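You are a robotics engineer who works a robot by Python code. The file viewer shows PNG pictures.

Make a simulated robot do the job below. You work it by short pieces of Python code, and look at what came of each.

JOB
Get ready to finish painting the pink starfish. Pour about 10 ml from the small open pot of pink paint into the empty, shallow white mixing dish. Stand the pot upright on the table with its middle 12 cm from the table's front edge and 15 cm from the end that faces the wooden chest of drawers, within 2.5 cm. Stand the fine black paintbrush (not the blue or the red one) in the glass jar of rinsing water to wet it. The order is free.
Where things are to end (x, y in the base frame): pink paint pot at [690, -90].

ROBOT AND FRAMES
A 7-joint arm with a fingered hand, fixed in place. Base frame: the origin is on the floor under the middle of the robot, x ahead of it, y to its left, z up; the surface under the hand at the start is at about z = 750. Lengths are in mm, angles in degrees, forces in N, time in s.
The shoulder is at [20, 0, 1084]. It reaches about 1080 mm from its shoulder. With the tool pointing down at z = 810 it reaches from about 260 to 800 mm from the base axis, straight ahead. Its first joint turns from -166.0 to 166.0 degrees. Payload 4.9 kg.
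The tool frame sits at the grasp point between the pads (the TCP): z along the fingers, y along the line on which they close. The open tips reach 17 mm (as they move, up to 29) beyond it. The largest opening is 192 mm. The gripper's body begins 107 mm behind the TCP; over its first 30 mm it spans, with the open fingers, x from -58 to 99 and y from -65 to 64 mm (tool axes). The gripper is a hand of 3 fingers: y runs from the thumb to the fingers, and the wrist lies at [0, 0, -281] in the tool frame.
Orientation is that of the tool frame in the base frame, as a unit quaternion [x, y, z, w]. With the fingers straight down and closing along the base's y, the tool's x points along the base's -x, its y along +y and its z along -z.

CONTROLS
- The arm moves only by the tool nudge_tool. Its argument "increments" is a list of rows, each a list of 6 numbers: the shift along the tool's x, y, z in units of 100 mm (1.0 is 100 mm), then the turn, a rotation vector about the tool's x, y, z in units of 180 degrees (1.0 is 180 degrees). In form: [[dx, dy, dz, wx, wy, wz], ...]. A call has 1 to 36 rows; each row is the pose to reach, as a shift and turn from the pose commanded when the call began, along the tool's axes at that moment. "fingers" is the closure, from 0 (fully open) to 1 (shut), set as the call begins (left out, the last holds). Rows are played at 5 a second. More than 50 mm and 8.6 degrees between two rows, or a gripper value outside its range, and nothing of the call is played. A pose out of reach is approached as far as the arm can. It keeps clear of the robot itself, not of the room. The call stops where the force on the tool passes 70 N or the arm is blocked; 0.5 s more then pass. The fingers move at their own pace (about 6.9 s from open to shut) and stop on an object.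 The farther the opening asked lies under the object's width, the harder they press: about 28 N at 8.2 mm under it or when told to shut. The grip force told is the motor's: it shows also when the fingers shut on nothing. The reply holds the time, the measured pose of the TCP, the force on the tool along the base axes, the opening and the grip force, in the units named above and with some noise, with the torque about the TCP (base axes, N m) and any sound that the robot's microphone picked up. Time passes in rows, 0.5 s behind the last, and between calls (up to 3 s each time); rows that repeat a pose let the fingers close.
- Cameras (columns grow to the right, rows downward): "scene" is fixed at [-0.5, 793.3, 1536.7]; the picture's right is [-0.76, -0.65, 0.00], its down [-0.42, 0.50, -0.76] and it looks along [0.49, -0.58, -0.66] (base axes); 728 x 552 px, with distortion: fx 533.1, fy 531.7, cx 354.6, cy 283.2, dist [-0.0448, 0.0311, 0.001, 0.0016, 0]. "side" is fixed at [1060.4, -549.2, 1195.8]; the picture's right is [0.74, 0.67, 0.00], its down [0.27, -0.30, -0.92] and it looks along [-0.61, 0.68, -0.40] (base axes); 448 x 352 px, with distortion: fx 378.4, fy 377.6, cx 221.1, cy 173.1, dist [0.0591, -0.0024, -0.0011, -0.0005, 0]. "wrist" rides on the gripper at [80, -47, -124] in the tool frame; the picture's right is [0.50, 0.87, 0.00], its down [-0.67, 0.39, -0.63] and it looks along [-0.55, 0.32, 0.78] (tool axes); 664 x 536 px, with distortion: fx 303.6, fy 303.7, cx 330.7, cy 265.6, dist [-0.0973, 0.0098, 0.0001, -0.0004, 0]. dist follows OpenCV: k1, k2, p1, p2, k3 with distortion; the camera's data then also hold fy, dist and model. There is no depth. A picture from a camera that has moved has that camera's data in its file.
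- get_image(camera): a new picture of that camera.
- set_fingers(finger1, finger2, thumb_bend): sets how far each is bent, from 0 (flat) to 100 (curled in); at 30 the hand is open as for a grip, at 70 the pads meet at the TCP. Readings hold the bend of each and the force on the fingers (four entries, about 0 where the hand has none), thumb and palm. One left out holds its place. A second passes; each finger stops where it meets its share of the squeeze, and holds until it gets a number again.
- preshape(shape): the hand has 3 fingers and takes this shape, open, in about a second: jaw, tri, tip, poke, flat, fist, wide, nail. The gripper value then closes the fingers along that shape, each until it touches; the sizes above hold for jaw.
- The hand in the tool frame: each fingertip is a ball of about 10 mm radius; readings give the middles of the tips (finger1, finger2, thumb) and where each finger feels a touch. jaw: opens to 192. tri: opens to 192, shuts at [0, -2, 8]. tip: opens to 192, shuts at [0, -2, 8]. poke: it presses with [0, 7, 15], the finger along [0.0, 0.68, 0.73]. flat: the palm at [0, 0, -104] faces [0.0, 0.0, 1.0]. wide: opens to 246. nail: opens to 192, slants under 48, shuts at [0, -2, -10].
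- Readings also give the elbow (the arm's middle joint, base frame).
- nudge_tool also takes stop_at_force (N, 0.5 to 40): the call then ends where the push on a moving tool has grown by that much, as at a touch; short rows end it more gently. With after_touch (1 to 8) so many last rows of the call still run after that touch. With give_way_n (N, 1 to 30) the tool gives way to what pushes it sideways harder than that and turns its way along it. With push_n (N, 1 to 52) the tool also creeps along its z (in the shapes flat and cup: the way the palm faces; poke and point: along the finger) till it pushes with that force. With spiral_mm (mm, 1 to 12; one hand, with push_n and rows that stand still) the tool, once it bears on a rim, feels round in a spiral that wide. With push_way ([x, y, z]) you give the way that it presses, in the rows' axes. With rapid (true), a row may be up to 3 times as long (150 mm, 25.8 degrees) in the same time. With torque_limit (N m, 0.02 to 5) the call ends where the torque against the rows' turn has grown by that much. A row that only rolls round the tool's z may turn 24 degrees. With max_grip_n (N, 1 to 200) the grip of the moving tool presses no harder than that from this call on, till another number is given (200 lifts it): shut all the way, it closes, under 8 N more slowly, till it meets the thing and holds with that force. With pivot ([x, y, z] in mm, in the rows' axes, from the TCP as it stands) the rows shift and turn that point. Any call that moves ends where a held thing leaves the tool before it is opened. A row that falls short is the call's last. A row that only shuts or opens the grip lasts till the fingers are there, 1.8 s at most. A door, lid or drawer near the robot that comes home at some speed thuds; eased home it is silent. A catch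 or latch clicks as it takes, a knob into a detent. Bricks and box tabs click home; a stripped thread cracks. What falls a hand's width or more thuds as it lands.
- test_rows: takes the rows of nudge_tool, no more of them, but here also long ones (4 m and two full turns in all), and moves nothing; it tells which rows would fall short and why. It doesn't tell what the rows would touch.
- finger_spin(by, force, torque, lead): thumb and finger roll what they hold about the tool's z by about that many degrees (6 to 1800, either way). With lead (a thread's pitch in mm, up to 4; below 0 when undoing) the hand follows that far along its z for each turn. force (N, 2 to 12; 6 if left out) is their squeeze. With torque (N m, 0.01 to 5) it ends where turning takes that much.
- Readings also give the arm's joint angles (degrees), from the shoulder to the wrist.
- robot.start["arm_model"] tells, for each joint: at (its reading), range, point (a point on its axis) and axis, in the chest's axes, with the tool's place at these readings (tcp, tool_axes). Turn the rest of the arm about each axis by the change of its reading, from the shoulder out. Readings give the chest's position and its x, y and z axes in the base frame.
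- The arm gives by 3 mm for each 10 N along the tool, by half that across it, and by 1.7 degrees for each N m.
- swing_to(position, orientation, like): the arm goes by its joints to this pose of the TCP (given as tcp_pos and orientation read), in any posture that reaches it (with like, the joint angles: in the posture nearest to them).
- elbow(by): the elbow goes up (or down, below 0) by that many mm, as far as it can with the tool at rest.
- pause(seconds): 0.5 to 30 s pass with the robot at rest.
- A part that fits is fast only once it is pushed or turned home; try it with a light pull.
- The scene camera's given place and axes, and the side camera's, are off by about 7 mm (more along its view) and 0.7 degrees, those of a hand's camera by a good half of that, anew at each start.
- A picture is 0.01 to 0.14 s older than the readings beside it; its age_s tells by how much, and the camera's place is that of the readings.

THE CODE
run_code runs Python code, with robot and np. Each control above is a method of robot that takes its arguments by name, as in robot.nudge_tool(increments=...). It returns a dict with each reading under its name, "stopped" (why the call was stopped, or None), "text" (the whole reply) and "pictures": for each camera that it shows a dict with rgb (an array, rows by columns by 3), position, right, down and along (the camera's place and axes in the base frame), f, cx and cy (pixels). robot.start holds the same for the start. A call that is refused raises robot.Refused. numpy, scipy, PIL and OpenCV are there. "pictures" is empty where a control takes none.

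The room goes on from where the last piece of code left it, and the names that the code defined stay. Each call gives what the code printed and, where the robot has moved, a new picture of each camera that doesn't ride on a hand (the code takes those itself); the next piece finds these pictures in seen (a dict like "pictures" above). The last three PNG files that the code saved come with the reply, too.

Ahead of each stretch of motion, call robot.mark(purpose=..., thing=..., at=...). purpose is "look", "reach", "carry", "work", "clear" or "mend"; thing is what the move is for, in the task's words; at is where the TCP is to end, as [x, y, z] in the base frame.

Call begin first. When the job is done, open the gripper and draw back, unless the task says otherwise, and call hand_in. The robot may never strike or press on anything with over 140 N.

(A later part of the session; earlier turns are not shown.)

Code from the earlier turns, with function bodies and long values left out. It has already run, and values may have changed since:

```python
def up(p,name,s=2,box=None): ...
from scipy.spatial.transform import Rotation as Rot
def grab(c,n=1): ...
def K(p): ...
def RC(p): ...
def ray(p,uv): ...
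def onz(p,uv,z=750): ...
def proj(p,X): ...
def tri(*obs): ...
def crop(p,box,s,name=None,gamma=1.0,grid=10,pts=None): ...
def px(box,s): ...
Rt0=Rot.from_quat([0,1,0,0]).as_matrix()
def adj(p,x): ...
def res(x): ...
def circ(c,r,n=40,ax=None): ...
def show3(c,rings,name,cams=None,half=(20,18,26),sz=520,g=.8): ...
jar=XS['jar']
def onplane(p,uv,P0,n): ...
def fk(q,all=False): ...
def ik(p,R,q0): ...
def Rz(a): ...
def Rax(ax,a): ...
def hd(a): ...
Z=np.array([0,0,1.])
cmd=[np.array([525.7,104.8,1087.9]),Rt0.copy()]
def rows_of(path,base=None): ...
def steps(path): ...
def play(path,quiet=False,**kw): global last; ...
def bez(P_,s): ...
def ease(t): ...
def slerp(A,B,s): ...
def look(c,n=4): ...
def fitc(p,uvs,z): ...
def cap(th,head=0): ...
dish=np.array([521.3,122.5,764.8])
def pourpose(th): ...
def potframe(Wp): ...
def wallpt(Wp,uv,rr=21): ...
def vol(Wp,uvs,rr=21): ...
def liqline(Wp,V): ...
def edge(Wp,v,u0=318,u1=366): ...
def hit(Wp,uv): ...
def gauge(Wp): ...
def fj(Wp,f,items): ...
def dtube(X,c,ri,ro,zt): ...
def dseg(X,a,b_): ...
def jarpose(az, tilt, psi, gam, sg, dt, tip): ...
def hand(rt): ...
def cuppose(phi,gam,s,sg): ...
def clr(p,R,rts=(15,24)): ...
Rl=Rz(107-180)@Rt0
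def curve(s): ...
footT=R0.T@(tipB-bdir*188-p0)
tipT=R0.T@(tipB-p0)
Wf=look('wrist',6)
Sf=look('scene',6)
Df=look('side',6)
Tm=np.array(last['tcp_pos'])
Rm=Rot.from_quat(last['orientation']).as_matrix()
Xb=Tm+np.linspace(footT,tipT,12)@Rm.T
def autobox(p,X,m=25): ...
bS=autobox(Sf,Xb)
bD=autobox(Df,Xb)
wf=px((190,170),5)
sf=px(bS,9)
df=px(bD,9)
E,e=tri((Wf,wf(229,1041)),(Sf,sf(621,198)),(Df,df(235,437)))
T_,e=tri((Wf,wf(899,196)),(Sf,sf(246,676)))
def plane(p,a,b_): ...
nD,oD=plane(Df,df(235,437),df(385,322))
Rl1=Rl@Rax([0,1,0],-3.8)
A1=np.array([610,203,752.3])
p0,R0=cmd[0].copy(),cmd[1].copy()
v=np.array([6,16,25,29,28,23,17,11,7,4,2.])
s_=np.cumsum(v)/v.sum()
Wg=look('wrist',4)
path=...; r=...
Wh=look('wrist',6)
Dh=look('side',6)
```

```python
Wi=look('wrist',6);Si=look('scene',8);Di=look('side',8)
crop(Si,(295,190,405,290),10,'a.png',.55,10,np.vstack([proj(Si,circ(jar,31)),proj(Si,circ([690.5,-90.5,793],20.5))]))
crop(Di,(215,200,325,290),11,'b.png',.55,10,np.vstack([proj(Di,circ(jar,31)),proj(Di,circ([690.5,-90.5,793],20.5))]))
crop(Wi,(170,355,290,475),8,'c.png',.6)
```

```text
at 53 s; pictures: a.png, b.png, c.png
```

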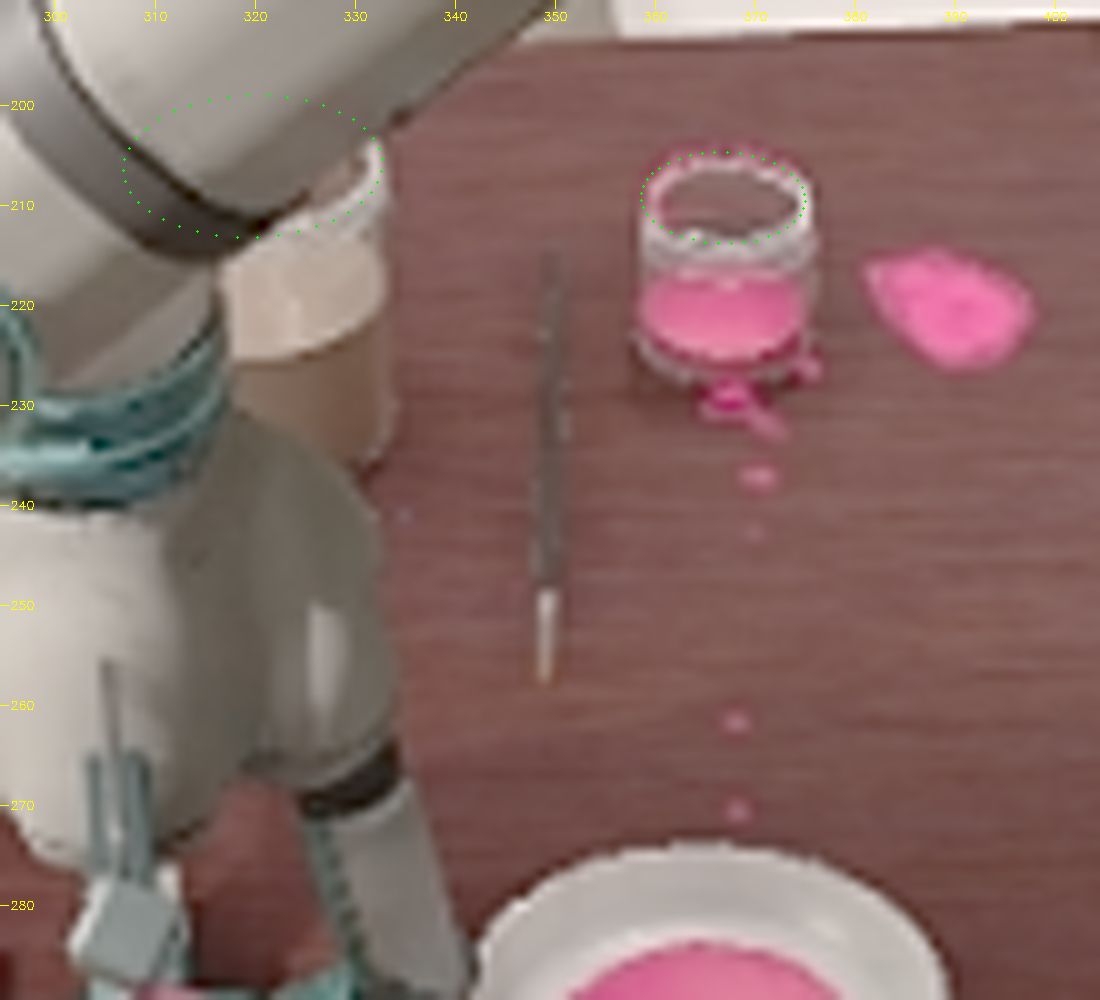

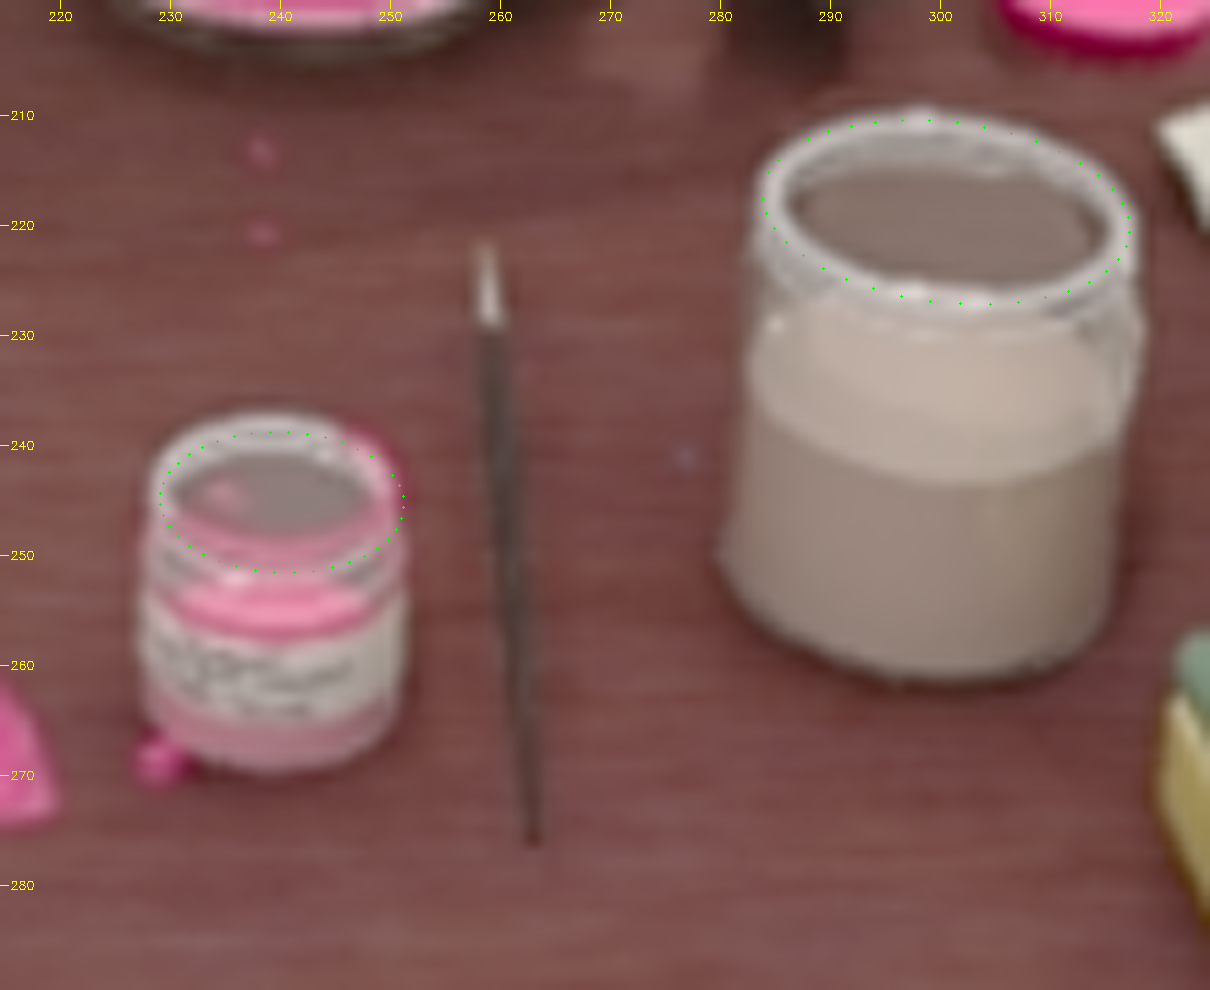

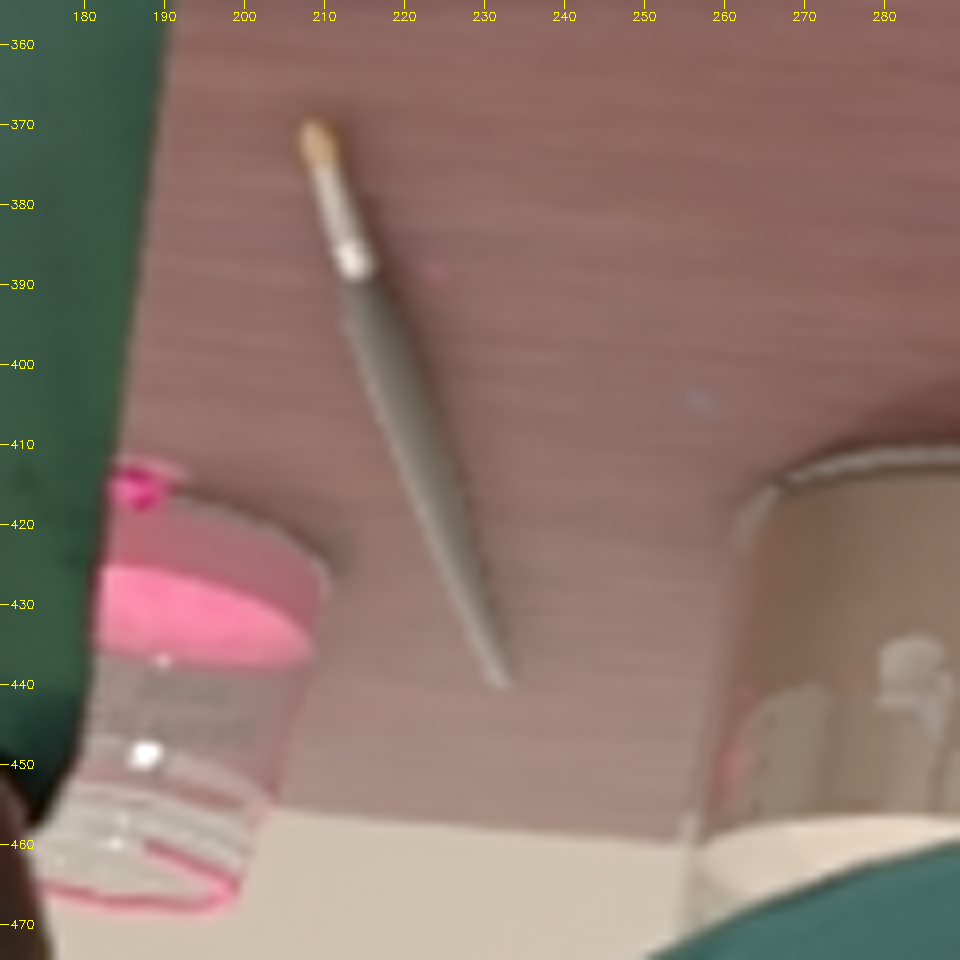

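```python
si=px((295,190),10);di=px((215,200),11);wi=px((170,355),8)
for o in [((Si,si(545,688)),(Di,di(485,240)),(Wi,wi(314,119))),((Si,si(547,590)),(Di,di(491,326)),(Wi,wi(357,277))),((Si,si(555,250)),(Di,di(533,843)),(Wi,wi(501,688)))]:
    print(tri(*o),[onz(p,uv,753.5)[:2] for p,uv in o])
potN=tri((Si,si(728,195)),(Di,di(276,491)));print(potN);potN=potN[0]
bT=np.mean([onz(Si,si(545,688),754),onz(Di,di(485,240),754),onz(Wi,wi(314,119),754)],0);bE=np.mean([onz(Di,di(533,843),753),onz(Si,si(555,250),753)],0)
bu=(bE-bT);print(bT,bE,np.linalg.norm(bu));bu[2]=0;bu/=np.linalg.norm(bu);azb=np.degrees(np.arctan2(-bu[1],-bu[0]));print(azb)
bn=np.cross(Z,bu)
for nm,c_ in [('pot',potN),('jar',jar),('dish',dish),('sp1',np.array([815.6,-11.2,0])),('sp2',np.array([877.8,-75,0]))]: print(nm,round((c_-bT)@bu),round((c_-bT)@bn))
def dbox(X):
    c_=np.array([869,-21.]);a=hd(-45.5)[:2];b_=hd(44.5)[:2];d=X[:,:2]-c_
    return np.sqrt(np.maximum(abs(d@a)-47,0)**2+np.maximum(abs(d@b_)-33,0)**2+np.maximum(X[:,2]-783,0)**2)
def clr2(p,R,rts=(11,24)):
    o=[]
    for rt in rts:
        H,Rr=hand(rt);X=p+H@R.T
        o.append([(dtube(X,potN,0,22.5,793.5)-Rr).min(),(dtube(X,jar,27.5,34,828)-Rr).min(),(dtube(X,dish,0,53.5,765)-Rr).min(),(dbox(X)-Rr).min()])
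    return np.min(o,axis=0)
for dt in range(30,186,10):
    out=[]
    for flip in (0,180):
        R=Rz(azb-180+flip)@Rt0;p=bT+bu*dt+R[:,1]*4.5;p[2]=751;out.append(clr2(p,R))
    print(dt,out,np.linalg.norm(p[:2]).round())
```

```text
(array([628.9,  51.6, 754.8]), [array([-0.4, -0.3]), array([0.2, 0.1]), array([-1.7, -0.8])]) [array([628.7,  50.4]), array([626.9,  53.6]), array([631.5,  49. ])]
(array([650.8,  24.6, 756.1]), [array([-0.2,  0.1]), array([0.3, 0.2]), array([-1.4,  0.2])]) [array([652.7,  21.5]), array([647.5,  28. ]), array([653.9,  20.4])]
(array([746.4, -91.8, 752.8]), [array([ 0.1, -0.3]), array([ 0.5, -0.1]), array([-0.5, -0.8])]) [array([745., -90.]), array([746.4, -93.3]), array([747.3, -91.8])]
(array([689.1, -90.5, 794.3]), [array([-0., -0.]), array([-0., -0.])])
[628.9  51.3 754. ] [745.8 -91.7 753. ] 184.6260291308173
129.27489662192147
pot 148 -43
jar 107 72
dish -123 -38
sp1 167 105
sp2 255 113
30 [array([ 65.4, -13. ,  61.7,  83. ]), array([ 20.3,  30. ,  38.5, 103.4])] 645.0
40 [array([ 60.1, -13. ,  69.3,  75.9]), array([10.9, 20. , 46.7, 99.8])] 651.0
50 [array([ 55. , -13. ,  77. ,  69.4]), array([ 2.2, 10. , 54.9, 96.9])] 657.0
60 [array([ 50.3, -12.2,  84.8,  63.7]), array([-5.7,  0. , 63.4, 94.9])] 663.0
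70 [array([43.2, -7.2, 92.7, 58.8]), array([-11.6,  -9.9,  72.3,  89.1])] 670.0
80 [array([ 33.2,  -2.1, 100.8,  55.2]), array([-12.6, -13. ,  81.3,  80. ])] 676.0
90 [array([ 23.2,   3.6, 109.1,  52.8]), array([-12.6, -12.4,  90.6,  71. ])] 683.0
100 [array([ 13.2,   9. , 117.6,  52. ]), array([-12.6, -12.1,  99.9,  62.3])] 689.0
110 [array([  3.2,  11.1, 126.2,  52.5]), array([-12.6, -12.1, 109.4,  54. ])] 696.0
120 [array([ -6.7,   5.7, 135. ,  53.4]), array([-12.4, -12.2, 118.9,  46.3])] 703.0
130 [array([-12.6,   0.1, 142.7,  54.3]), array([ -9.4, -13. , 128.6,  39.2])] 710.0
140 [array([-12.6,  -5.3, 149.9,  55.1]), array([ -3.9, -13. , 138.2,  33.3])] 717.0
150 [array([-12.6, -10.3, 157.2,  56. ]), array([ -0.8,  -3.8, 147.9,  29. ])] 724.0
160 [array([-12.6, -13. , 164.9,  56.9]), array([ -6.2,   6.1, 157.6,  26.8])] 731.0
170 [array([-12.2, -13. , 172.7,  57.8]), array([-11.7,  16.1, 167.4,  26.9])] 738.0
180 [array([ -2.5, -13. , 180.8,  58.6]), array([-12.6,  26.1, 177.2,  27.7])] 745.0
at 53 s; pictures: none, as the robot has not moved
```

```python
Hs,Rs=hand(11);Ho,Ro=hand(22);GP2=np.array([0,-2,-4.])
def jarpose(az,tilt,psi,dt,tip,gam=0):
    b=-(np.cos(np.radians(tilt))*Z+np.sin(np.radians(tilt))*hd(az))
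    zp=Rax(b,psi)@(np.cos(np.radians(tilt))*hd(az)-np.sin(np.radians(tilt))*Z);g=np.radians(gam)
    z=zp*np.cos(g)+b*np.sin(g);x=(b*np.cos(g)-zp*np.sin(g));R=np.c_[x,np.cross(z,x),z]
    return np.array(tip)-b*dt-R@GP2,R
for dt in (102,):
  for tilt in (15,22,28,33,38):
    for psi in (-60,-30,0,30):
      best=None
      for off in (-27,-22,-15,-8,0):
        for zt in range(756,830):
            tip=np.array([*(jar+hd(-50)*off)[:2],zt]);p,R=jarpose(-50,tilt,psi,dt,tip)
            if off+(828-zt)*np.tan(np.radians(tilt))>23: continue
            if min((dtube(p+Hs@R.T,jar,27.5,33,828)-Rs).min(),(dtube(p+Ho@R.T,jar,27.5,33,828)-Ro).min())>=4: break
        if best is None or zt<best[0]: best=(zt,off,p,R)
      q,e=ik(best[2],best[3],np.array([-20,45,15,60,-60,80,20]))
      print(dt,tilt,psi,best[:3],np.degrees([np.arctan2(best[3][1,2],best[3][0,2]),-np.arcsin(best[3][2,2])]),q,round(e,1))
```

```text
102 15 -60 (776, -27, array([755.4,  17. , 874.5])) [10.9  7.4] [  -3.2   -6.    95.    52.5 -164.    41.5   90. ] 104.4
102 15 -30 (777, -27, array([756.2,  14.9, 874.9])) [-19.1  13. ] [  -5.4   25.6   35.8   96.  -151.1   56.8   86.6] 0.0
102 15 0 (781, -27, array([755.8,  12.7, 878.5])) [-50.  15.] [-20.5  36.3  33.9  78.2 -98.7  67.1  57.5] 0.0
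102 15 30 (787, -27, array([754.4,  10.9, 884.4])) [-80.9  13. ] [-23.9  69.   13.4  46.9 -70.7  92.9  33.8] 0.0
102 22 -60 (777, -27, array([763. ,   8. , 871.5])) [11.8 10.8] [  -1.9   -6.8   95.    50.5 -164.    34.5   94.1] 108.2
102 22 -30 (778, -27, array([763.7,   6. , 871.6])) [-18.1  18.9] [  -3.3   23.2   35.5   95.4 -152.    47.4   88.9] 0.0
102 22 0 (783, -27, array([763.3,   3.8, 876.1])) [-50.  22.] [-19.   34.   33.1  78.4 -94.1  60.2  52.5] 0.0
102 22 30 (790, -27, array([761.8,   2. , 882.9])) [-81.9  18.9] [-22.7  68.1  12.   46.4 -66.2  89.9  27.6] 0.0
102 28 -60 (778, -27, array([769.2,   0.6, 867.9])) [13.  13.6] [  -0.8   -6.9   95.    48.2 -164.    28.4   97.5] 112.1
102 28 -30 (779, -27, array([769.9,  -1.4, 867.9])) [-16.8  24. ] [  -1.4   21.4   35.8   93.8 -153.1   39.1   91. ] 0.0
102 28 0 (784, -27, array([769.4,  -3.5, 872.2])) [-50.  28.] [-17.7  32.9  32.2  78.  -89.   54.8  47.1] 0.0
102 28 30 (790, 0, array([785.3, -26. , 878. ])) [-83.2  24. ] [-19.6  72.8   7.5  41.4 -63.1  87.6  19. ] 0.0
102 33 -60 (778, -27, array([774.1,  -5.3, 863.4])) [14.2 15.8] [  0.9  17.6  52.2  82.  -19.9 -47.2 -51. ] 0.0
102 33 -30 (779, -27, array([774.7,  -7.2, 863.2])) [-15.5  28.1] [   0.3   20.1   37.    91.3 -154.2   32.1   93. ] 0.0
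102 33 0 (785, -27, array([774.2,  -9.3, 868.4])) [-50.  33.] [-16.6  32.7  31.   77.3 -83.7  50.7  41.6] 0.0
102 33 30 (793, -8, array([784.9, -25.6, 876.1])) [-84.5  28.1] [-19.2  72.9   6.2  40.5 -59.1  87.1  14.3] 0.0
102 38 -60 (778, -27, array([778.7, -10.8, 858.2])) [15.5 17.9] [  2.3  18.3  51.6  81.1 -24.4 -44.9 -43.8] 0.0
102 38 -30 (779, -27, array([779.3, -12.6, 857.9])) [-13.8  32.2] [   2.    18.4   40.    87.1 -155.5   24.7   95.2] 0.0
102 38 0 (786, -27, array([778.7, -14.7, 863.9])) [-50.  38.] [-15.5  33.1  29.3  76.3 -77.4  47.3  35.2] 0.0
102 38 30 (794, -8, array([789.5, -30.9, 871.6])) [-86.2  32.2] [-18.2  75.9   3.2  37.4 -55.1  87.2   8.4] 0.0
at 53 s; pictures: none, as the robot has not moved
```

```python
Rk=Rz(azb-180)@Rt0;Kp=bT+bu*104+Rk[:,1]*4.7;Kp[2]=751;Hk=Kp+[0,0,24]
p0,R0=cmd[0].copy(),cmd[1].copy();N=17
path=[(bez([p0,p0+[0,-10,90],Hk-bu*70-Rk[:,1]*20+[0,0,110],Hk+[0,0,110],Hk],ease(i/N)),slerp(R0,Rk,ease((i-1)/10))) for i in range(1,N+1)]
for p,R in path: print(p,clr2(p,R,(24,)))
t=robot.test_rows(increments=rows_of(path+[(Kp-[0,0,3],Rk)]))['text'];print(t,steps(path))
if 'every row is in reach' in t and np.min([clr2(p,R,(24,)) for p,R in path])>7:
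    robot.mark(purpose='mend',thing='fine black paintbrush',at=Kp.tolist())
    r=play(path,fingers=0.86)
    Wj=look('wrist',6);Sj=look('scene',6);Dj=look('side',6)
    Xb=[bT+bu*s for s in range(0,190,10)]
    crop(Wj,(0,0,664,536),2,'a.png',.7,50);crop(Wj,(200,80,460,380),4,'b.png',.5,20,proj(Wj,Xb));crop(Dj,(205,190,325,290),10,'c.png',.55)
```

```text
[608.8 204.6 757.1] [215.5 123.5  16.9 215.4]
[609.1 202.1 766.9] [214.5 121.4  20.1 215. ]
[610.  195.5 781.2] [211.3 116.   27.6 212.5]
[612.3 182.7 798.3] [204.4 107.   40.8 206.8]
[616.4 162.8 816.1] [193.2  95.   56.2 197.4]
[622.8 136.5 832.8] [177.7  82.3  72.8 185.3]
[631.5 106.  846.7] [156.8  67.8  90.9 172. ]
[642.2  74.3 856.5] [135.3  52.8 111.1 157.4]
[654.   44.7 861.1] [116.3  44.3 126.  142.4]
[665.9  19.6 859.9] [ 99.6  39.2 135.9 128.2]
[676.9   0.4 852.7] [ 81.7  31.3 142.7 114.8]
[685.9 -12.7 840.4] [ 62.4  21.1 145.5 101.3]
[692.3 -20.5 824.4] [ 43.8  11.9 144.6  88. ]
[696.2 -24.4 806.9] [ 27.1  10.6 141.2  76.7]
[697.9 -25.9 790.9] [ 15.1  11.6 136.   68.3]
[698.4 -26.3 779.3] [ 10.3  11.8 131.5  62.9]
[698.4 -26.3 775. ] [  9.9  11.8 129.8  61. ]
every row is in reach
fingertips at the last pose, as now bent (base frame): [[697.0, -18.0, 758.0], [708.0, -30.0, 758.0], [692.0, -34.0, 758.0]] (np.float64(34.79942204524662), np.float64(3.3565597591768057))
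time: 57.1
tcp_pos: [698.6, -26.1, 773.1]
orientation: [0.426, 0.905, 0.001, -0.002]
force: [0.0, 0.2, 0.6]
wrist_torque: [-0.01, -0.01, 0.02]
finger_gap: 26.3
finger_force: 0.0
shape: nail
bend: [71.0, 71.0, 58.0]
finger forces: [0.1, 0.0, 0.1, 0.1, 0.0, 0.0]
fingertips: [[20.2, 10.3, -11.4], [-19.8, 11.5, -10.1], [0.3, -22.6, -10.6]]
joint angles: [-3.4, 46.0, 15.3, 63.3, 0.3, 55.5, -36.3]
elbow: [328.2, 17.9, 1261.7]
joints allow a turn about the tool's z of: [200.0, -130.0]
chest position: [0.6, 0.8, 1083.8]
chest axes: [[1.0, 0.0004, -0.0001], [-0.0004, 1.0, 0.0], [0.0001, 0.0, 1.0]]
err [ 0.2  0.2 -1.9] [0.2, 0.16, 0.31]
at 57 s; pictures: scene, side, a.png, b.png, c.png
```

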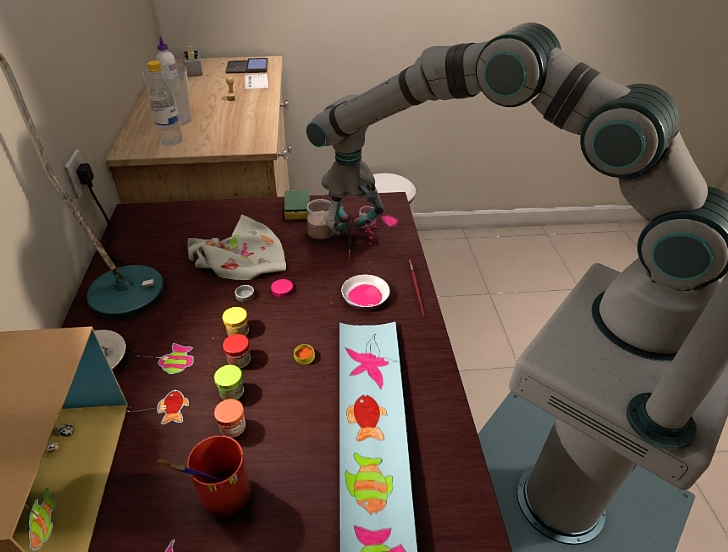

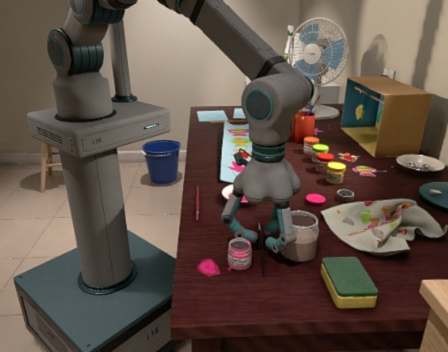

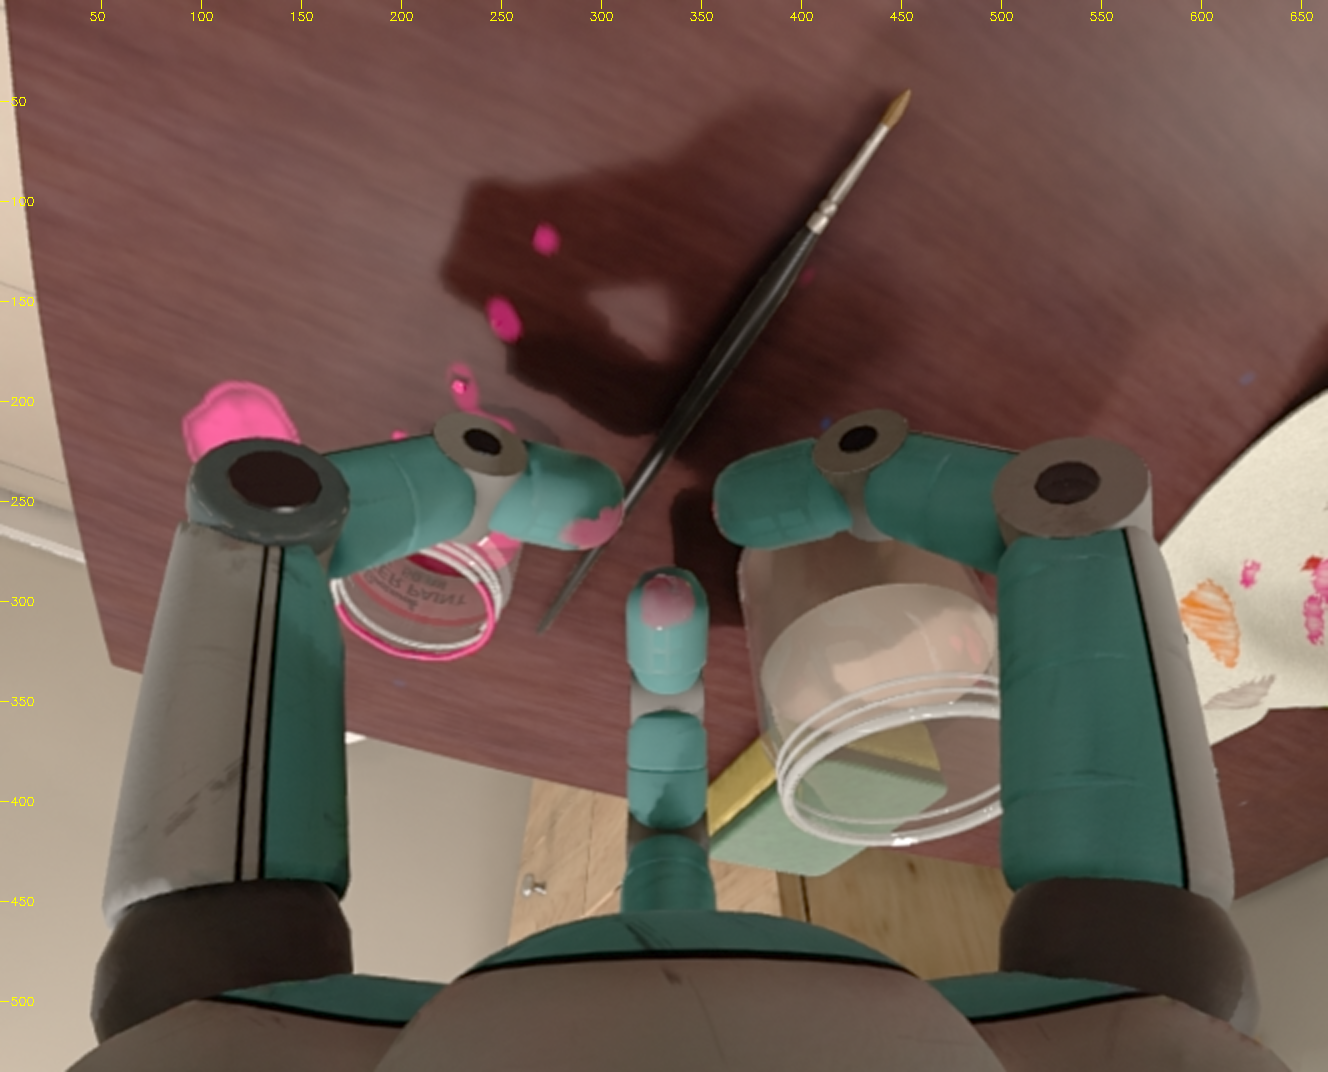

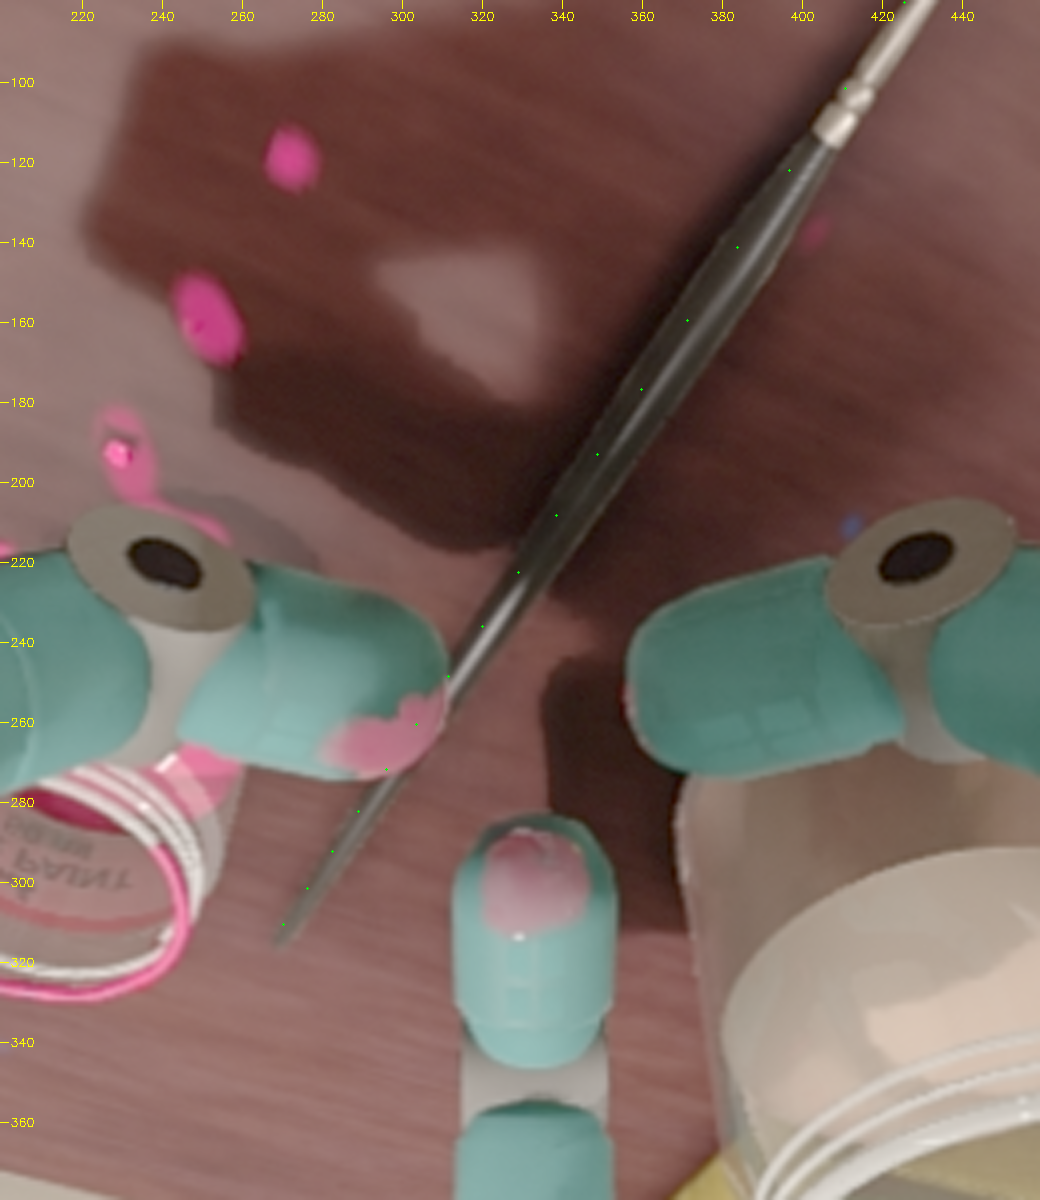

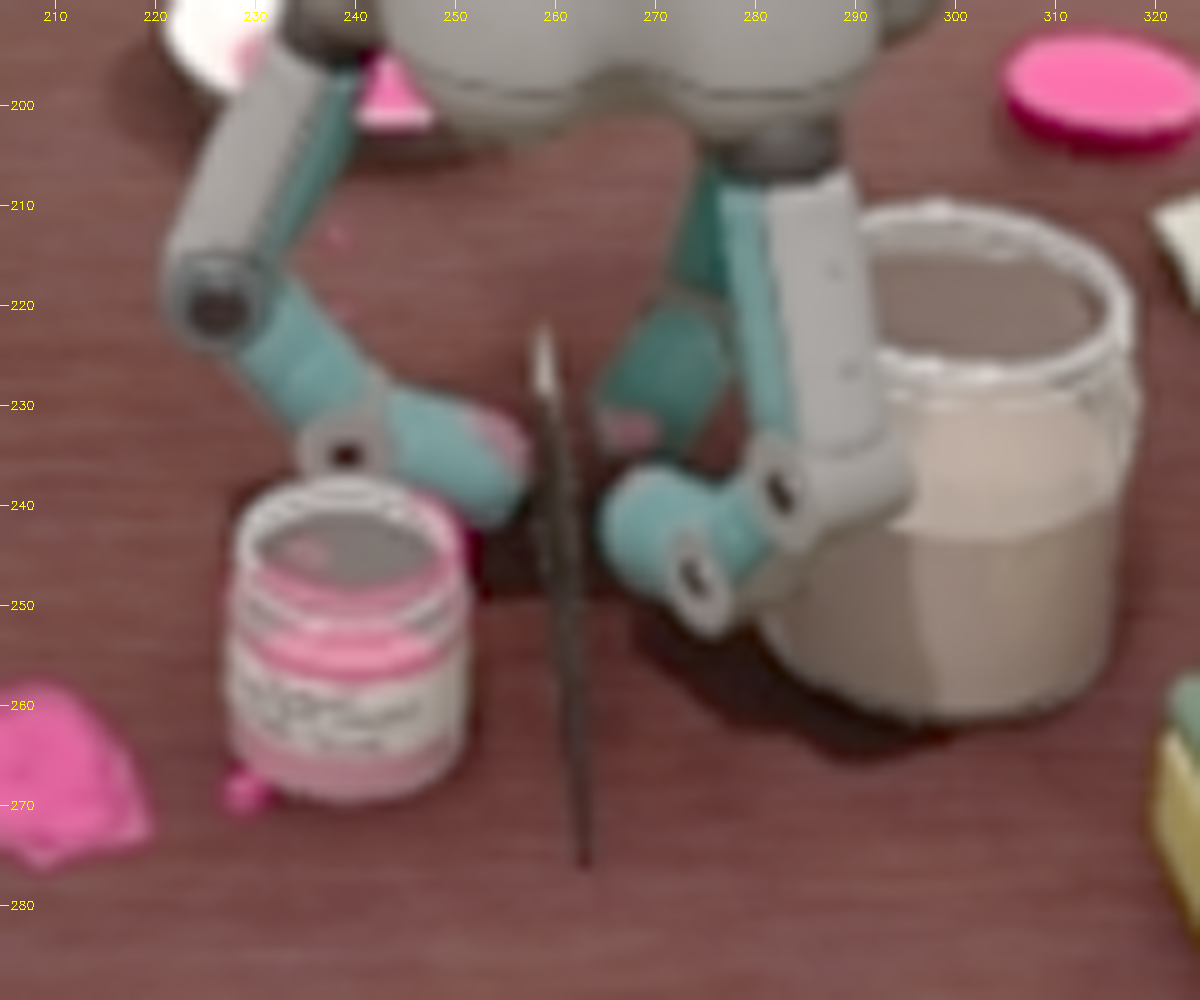

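```python
Tm=np.array(last['tcp_pos']);Rm=Rot.from_quat(last['orientation']).as_matrix()
print('cam',Rm.T@(Wj['position']-Tm))
wj=px((200,80),4)
for uv,z in [((909/2-.5,92/2-.5),754.5),(wj(826,140),754.5),(wj(492,628),754.3),(wj(279,941),754)]: print(Rk.T@(onz(Wj,uv,z)-Kp))
print('pot rim',fitc(Wj,[wj(*a) for a in [(80,998),(160,980),(188,920),(160,845)]]+[(168,300),(178,315)],793.5))
robot.mark(purpose='mend',thing='fine black paintbrush',at=Kp.tolist())
r=play([(Kp+[0,0,h],Rk) for h in (19,11,6,4)],quiet=True);print(r['force'])
r=play([(Kp+[0,0,4],Rk)]*4,push_n=3)
Wk=look('wrist',4);Dk=look('side',4)
crop(Wk,(200,130,460,380),4,'a.png',.5,20);crop(Dk,(205,190,325,290),10,'c.png',.55)
```

```text
cam [  77.8  -46.6 -122.3]
[100.1  -3.3  -3.5]
[68.7 -3.4 -3.5]
[-5.4 -3.5 -3.3]
[-80.4  -3.7  -3. ]
pot rim (array([691.8, -89.6]), np.float64(19.65), np.float64(0.33))
err [-0.1 -0.3  0.4] [0.2, 0.16, 0.31]
[-0.5, -0.2, -0.2]
time: 59.7
tcp_pos: [698.8, -26.2, 749.1]
orientation: [0.426, 0.905, 0.001, -0.002]
force: [-0.9, -0.1, 1.8]
mean force: [-0.27, -0.12, 0.35]
wrist_torque: [0.02, -0.02, 0.02]
finger_gap: 26.4
finger_force: 0.1
shape: nail
bend: [71.0, 71.0, 58.0]
finger forces: [0.1, 0.4, 0.0, 0.0, 0.5, 0.1]
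fingertips: [[20.2, 10.3, -11.4], [-19.8, 11.5, -10.1], [0.3, -22.6, -10.6]]
touch: [-, [-19.4, 11.4, -1.0], [0.4, -23.4, -0.9]]
joint angles: [-3.4, 47.8, 16.0, 62.6, 0.3, 53.6, -36.3]
elbow: [334.6, 17.1, 1252.7]
joints allow a turn about the tool's z of: [200.0, -130.0]
chest position: [0.6, 0.8, 1083.8]
chest axes: [[1.0, 0.0004, -0.0001], [-0.0004, 1.0, 0.0], [0.0001, 0.0, 1.0]]
err [ 0.4  0.1 -5.9] [0.2, 0.16, 0.31]
at 60 s; pictures: scene, side, a.png, c.png
```

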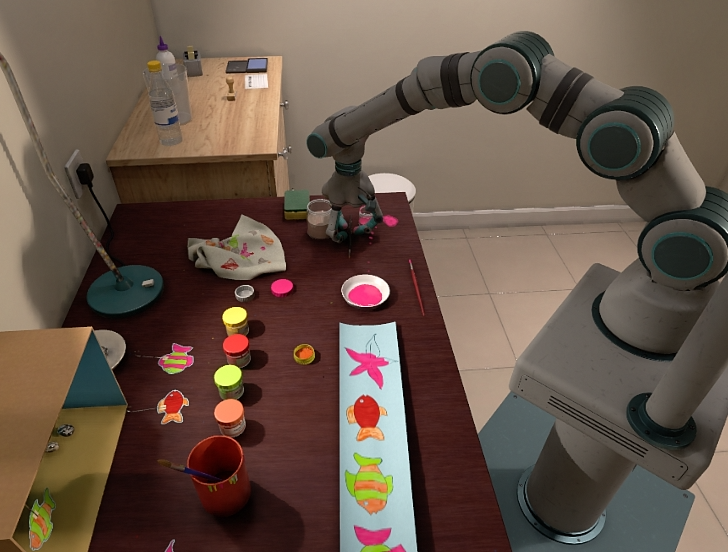

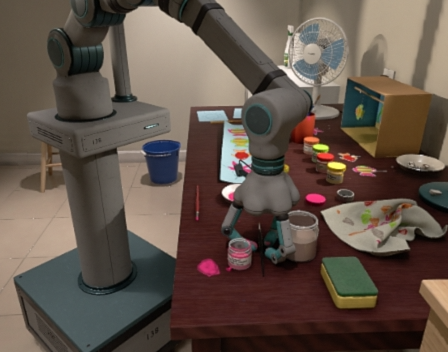

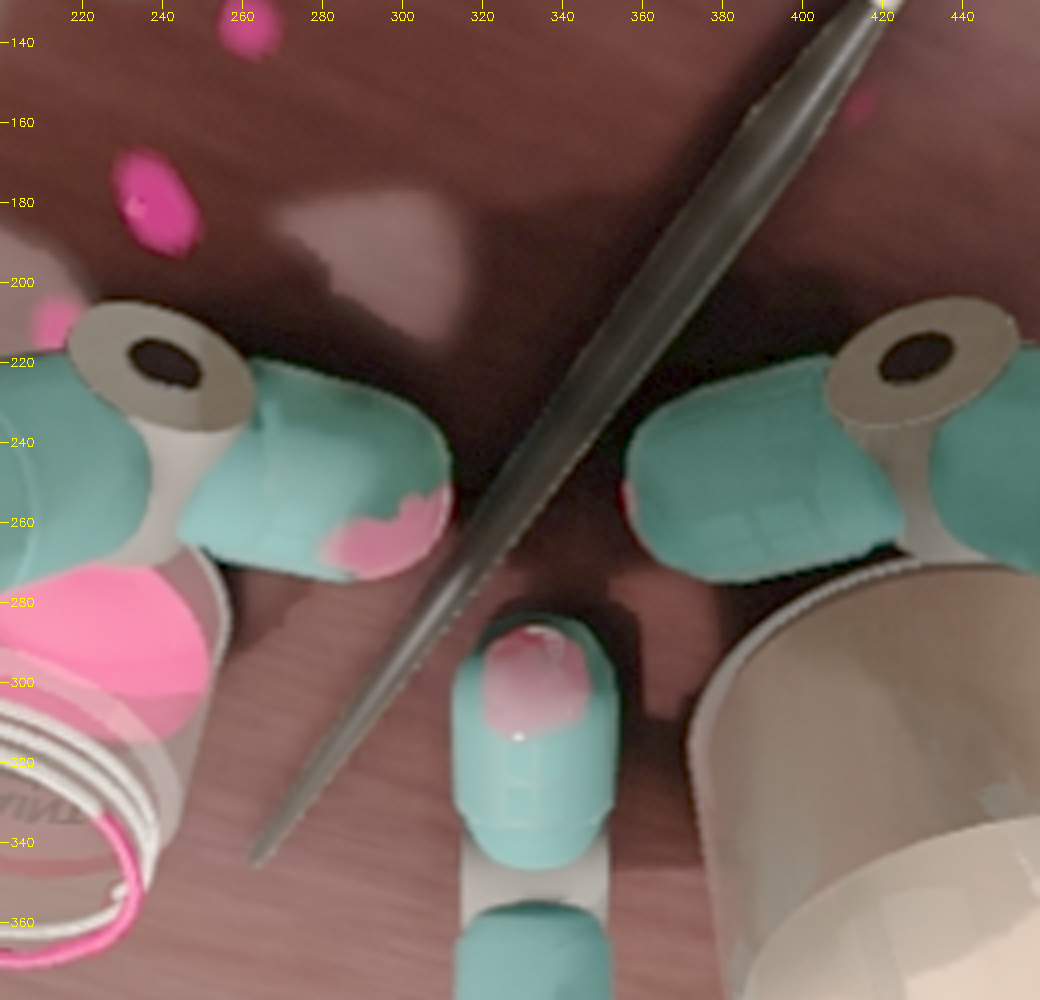

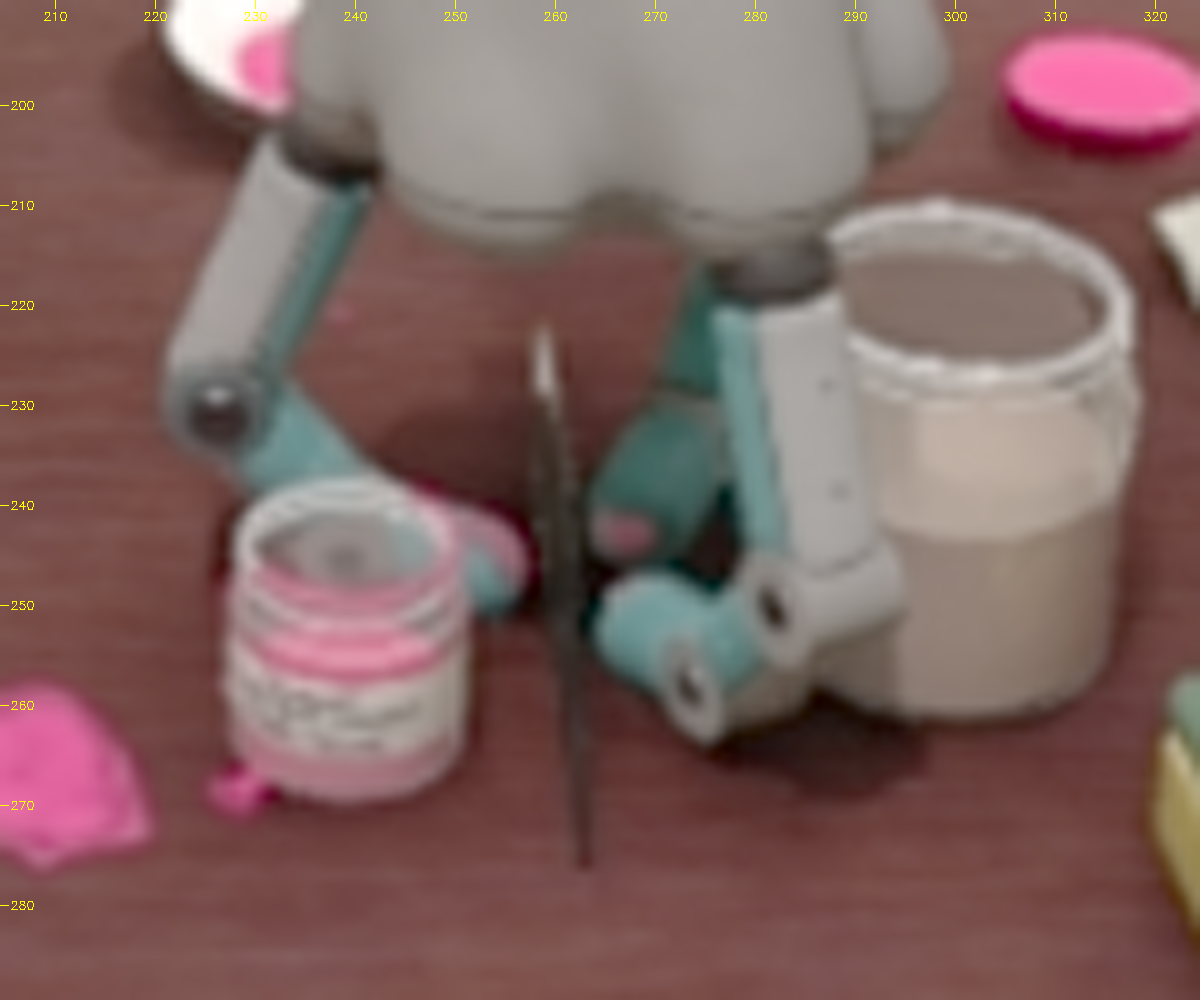

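```python
robot.mark(purpose='mend',thing='fine black paintbrush',at=Kp.tolist())
r=robot.nudge_tool(increments=[[0]*6]*2,push_n=3);print(r['tcp_pos'],r['force'],r['finger forces'])
r=robot.nudge_tool(increments=[[0]*6]*2,push_n=3,fingers=1.0,max_grip_n=5);last=r;print(r['text'])
Wl=look('wrist',4);Dl=look('side',4)
crop(Wl,(200,130,460,380),4,'a.png',.5,20);crop(Dl,(205,190,325,290),10,'c.png',.55)
```

```text
[698.9, -26.2, 748.7] [-0.5, 0.2, 3.8] [0.2, 0.7, 0.0, 0.1, 2.2, 0.0]
time: 62.1
tcp_pos: [698.9, -25.9, 749.2]
orientation: [0.426, 0.905, 0.001, -0.002]
force: [1.0, -0.1, 2.6]
mean force: [1.1, -0.33, 2.68]
wrist_torque: [-0.05, 0.01, 0.03]
finger_gap: 5.6
finger_force: 4.9
shape: nail
bend: [75.0, 75.0, 61.0]
finger forces: [6.5, 6.9, 0.1, 0.0, 6.2, 0.0]
fingertips: [[9.2, 6.7, -10.5], [-9.1, 5.7, -10.0], [-0.1, -13.4, -11.0]]
touch: [[4.3, 2.1, -3.0], [-4.9, 1.7, -3.1], [-0.1, -8.0, -5.7]]
joint angles: [-3.4, 47.8, 16.0, 62.7, 0.3, 53.6, -36.3]
elbow: [333.8, 17.5, 1249.3]
joints allow a turn about the tool's z of: [200.0, -130.0]
chest position: [0.6, 0.8, 1083.8]
chest axes: [[1.0, 0.0004, 0.0], [-0.0004, 1.0, 0.0], [0.0, 0.0, 1.0]]
at 62 s; pictures: scene, side, a.png, c.png
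```

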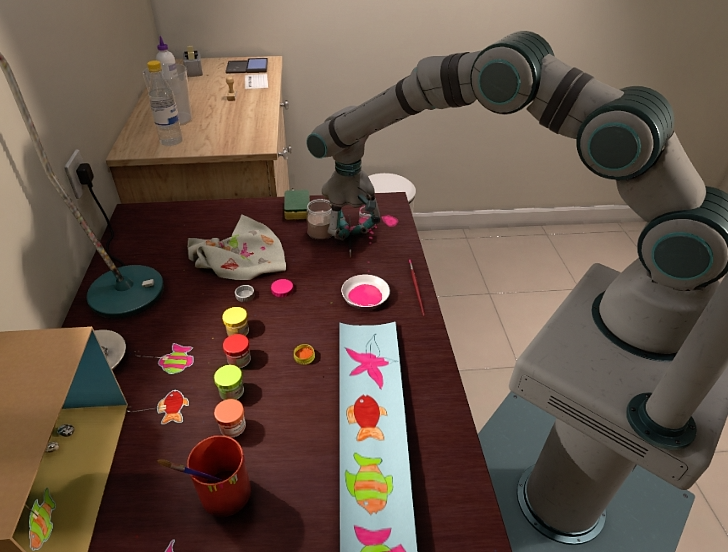

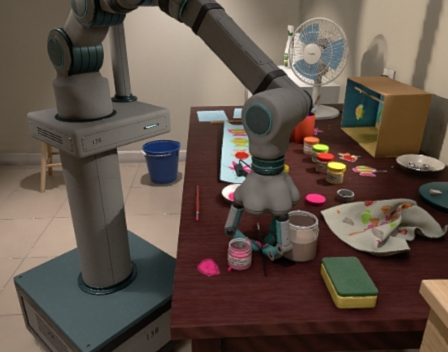

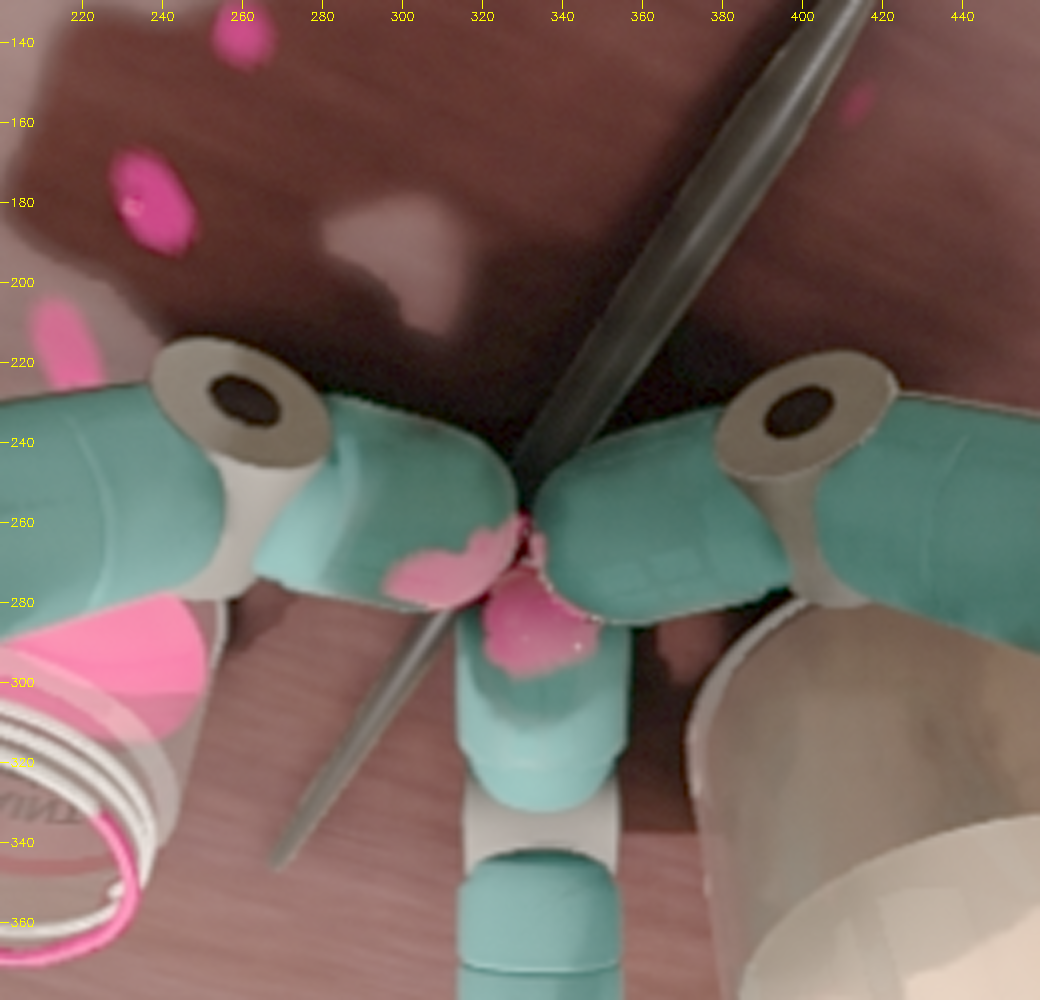

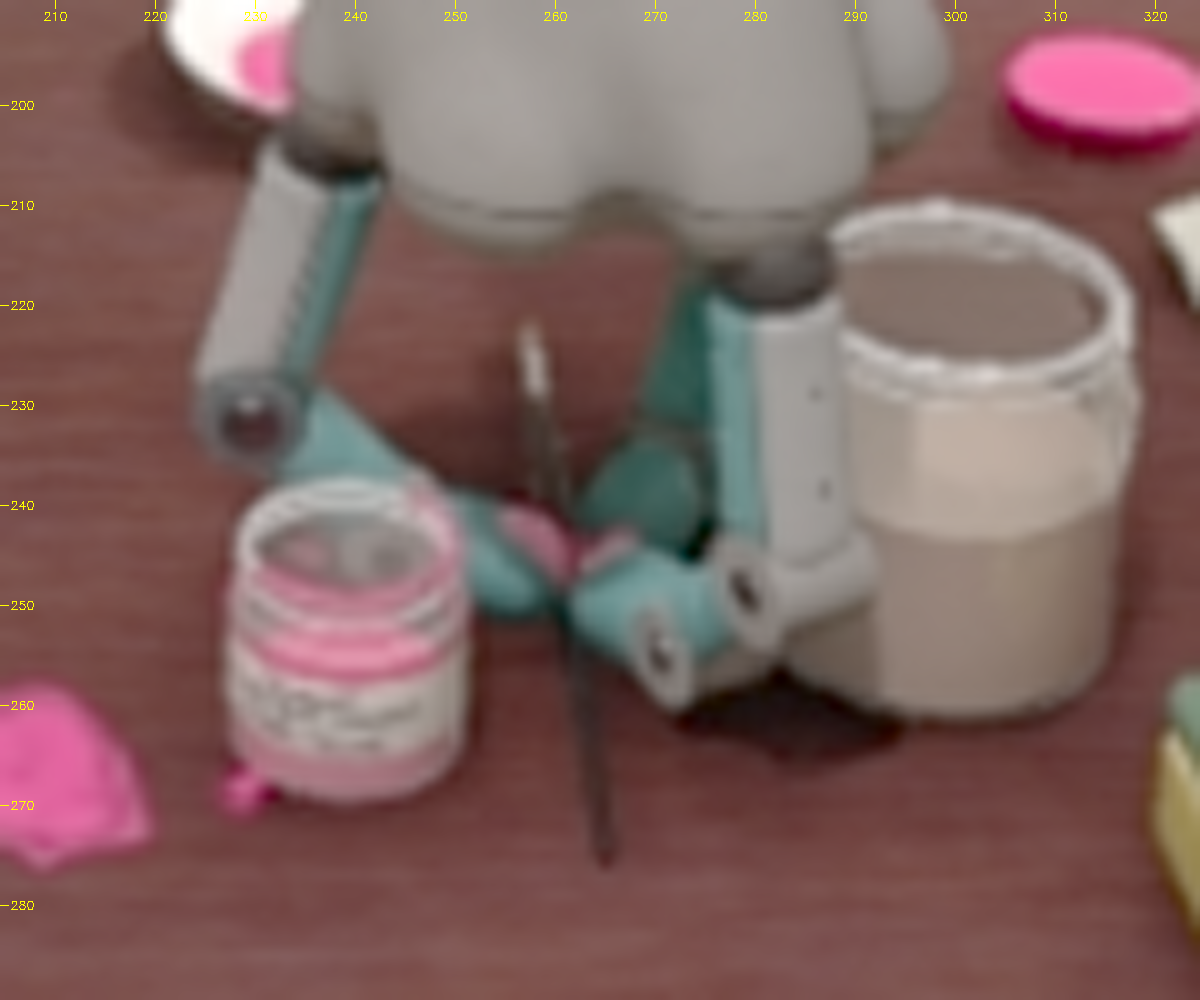

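```python
cmd[0]=np.array([Kp[0],Kp[1],748.2]);cmd[1]=Rk.copy()
p0=cmd[0].copy()
Pj,Rj=jarpose(-50,28,-12,100,[*(jar+hd(-50)*-21)[:2],785])
robot.mark(purpose='carry',thing='fine black paintbrush',at=Pj.tolist())
r=play([(p0+[0,0,h],Rk) for h in (5,13,21,29,37)])
Wm=look('wrist',4);Dm=look('side',6);Sm=look('scene',6)
crop(Wm,(200,30,500,380),3.5,'a.png',.5,20);crop(Dm,(205,180,325,290),10,'b.png',.55);crop(Sm,(305,180,405,270),10,'c.png',.55)
```

```text
time: 63.6
tcp_pos: [697.1, -25.8, 786.5]
orientation: [0.426, 0.905, 0.001, -0.002]
force: [-0.3, 0.8, -0.5]
wrist_torque: [0.02, 0.01, 0.04]
finger_gap: 4.2
finger_force: 4.4
shape: nail
bend: [75.0, 75.0, 62.0]
finger forces: [5.6, 0.0, 0.1, 0.1, 4.6, 0.1]
fingertips: [[8.6, 4.5, -9.4], [-9.3, 4.7, -9.9], [-0.1, -13.4, -11.0]]
touch: [[2.7, 1.7, -4.1], -, [0.6, -8.0, -4.2]]
joint angles: [-3.4, 44.6, 15.3, 63.9, 0.3, 56.2, -36.2]
elbow: [323.7, 17.5, 1268.5]
joints allow a turn about the tool's z of: [200.0, -130.0]
chest position: [0.6, 0.8, 1083.8]
chest axes: [[1.0, 0.0004, -0.0001], [-0.0004, 1.0, 0.0], [0.0001, 0.0, 1.0]]
err [-1.3  0.5  1.3] [0.2, 0.16, 0.31]
at 64 s; pictures: scene, side, a.png, b.png, c.png
```

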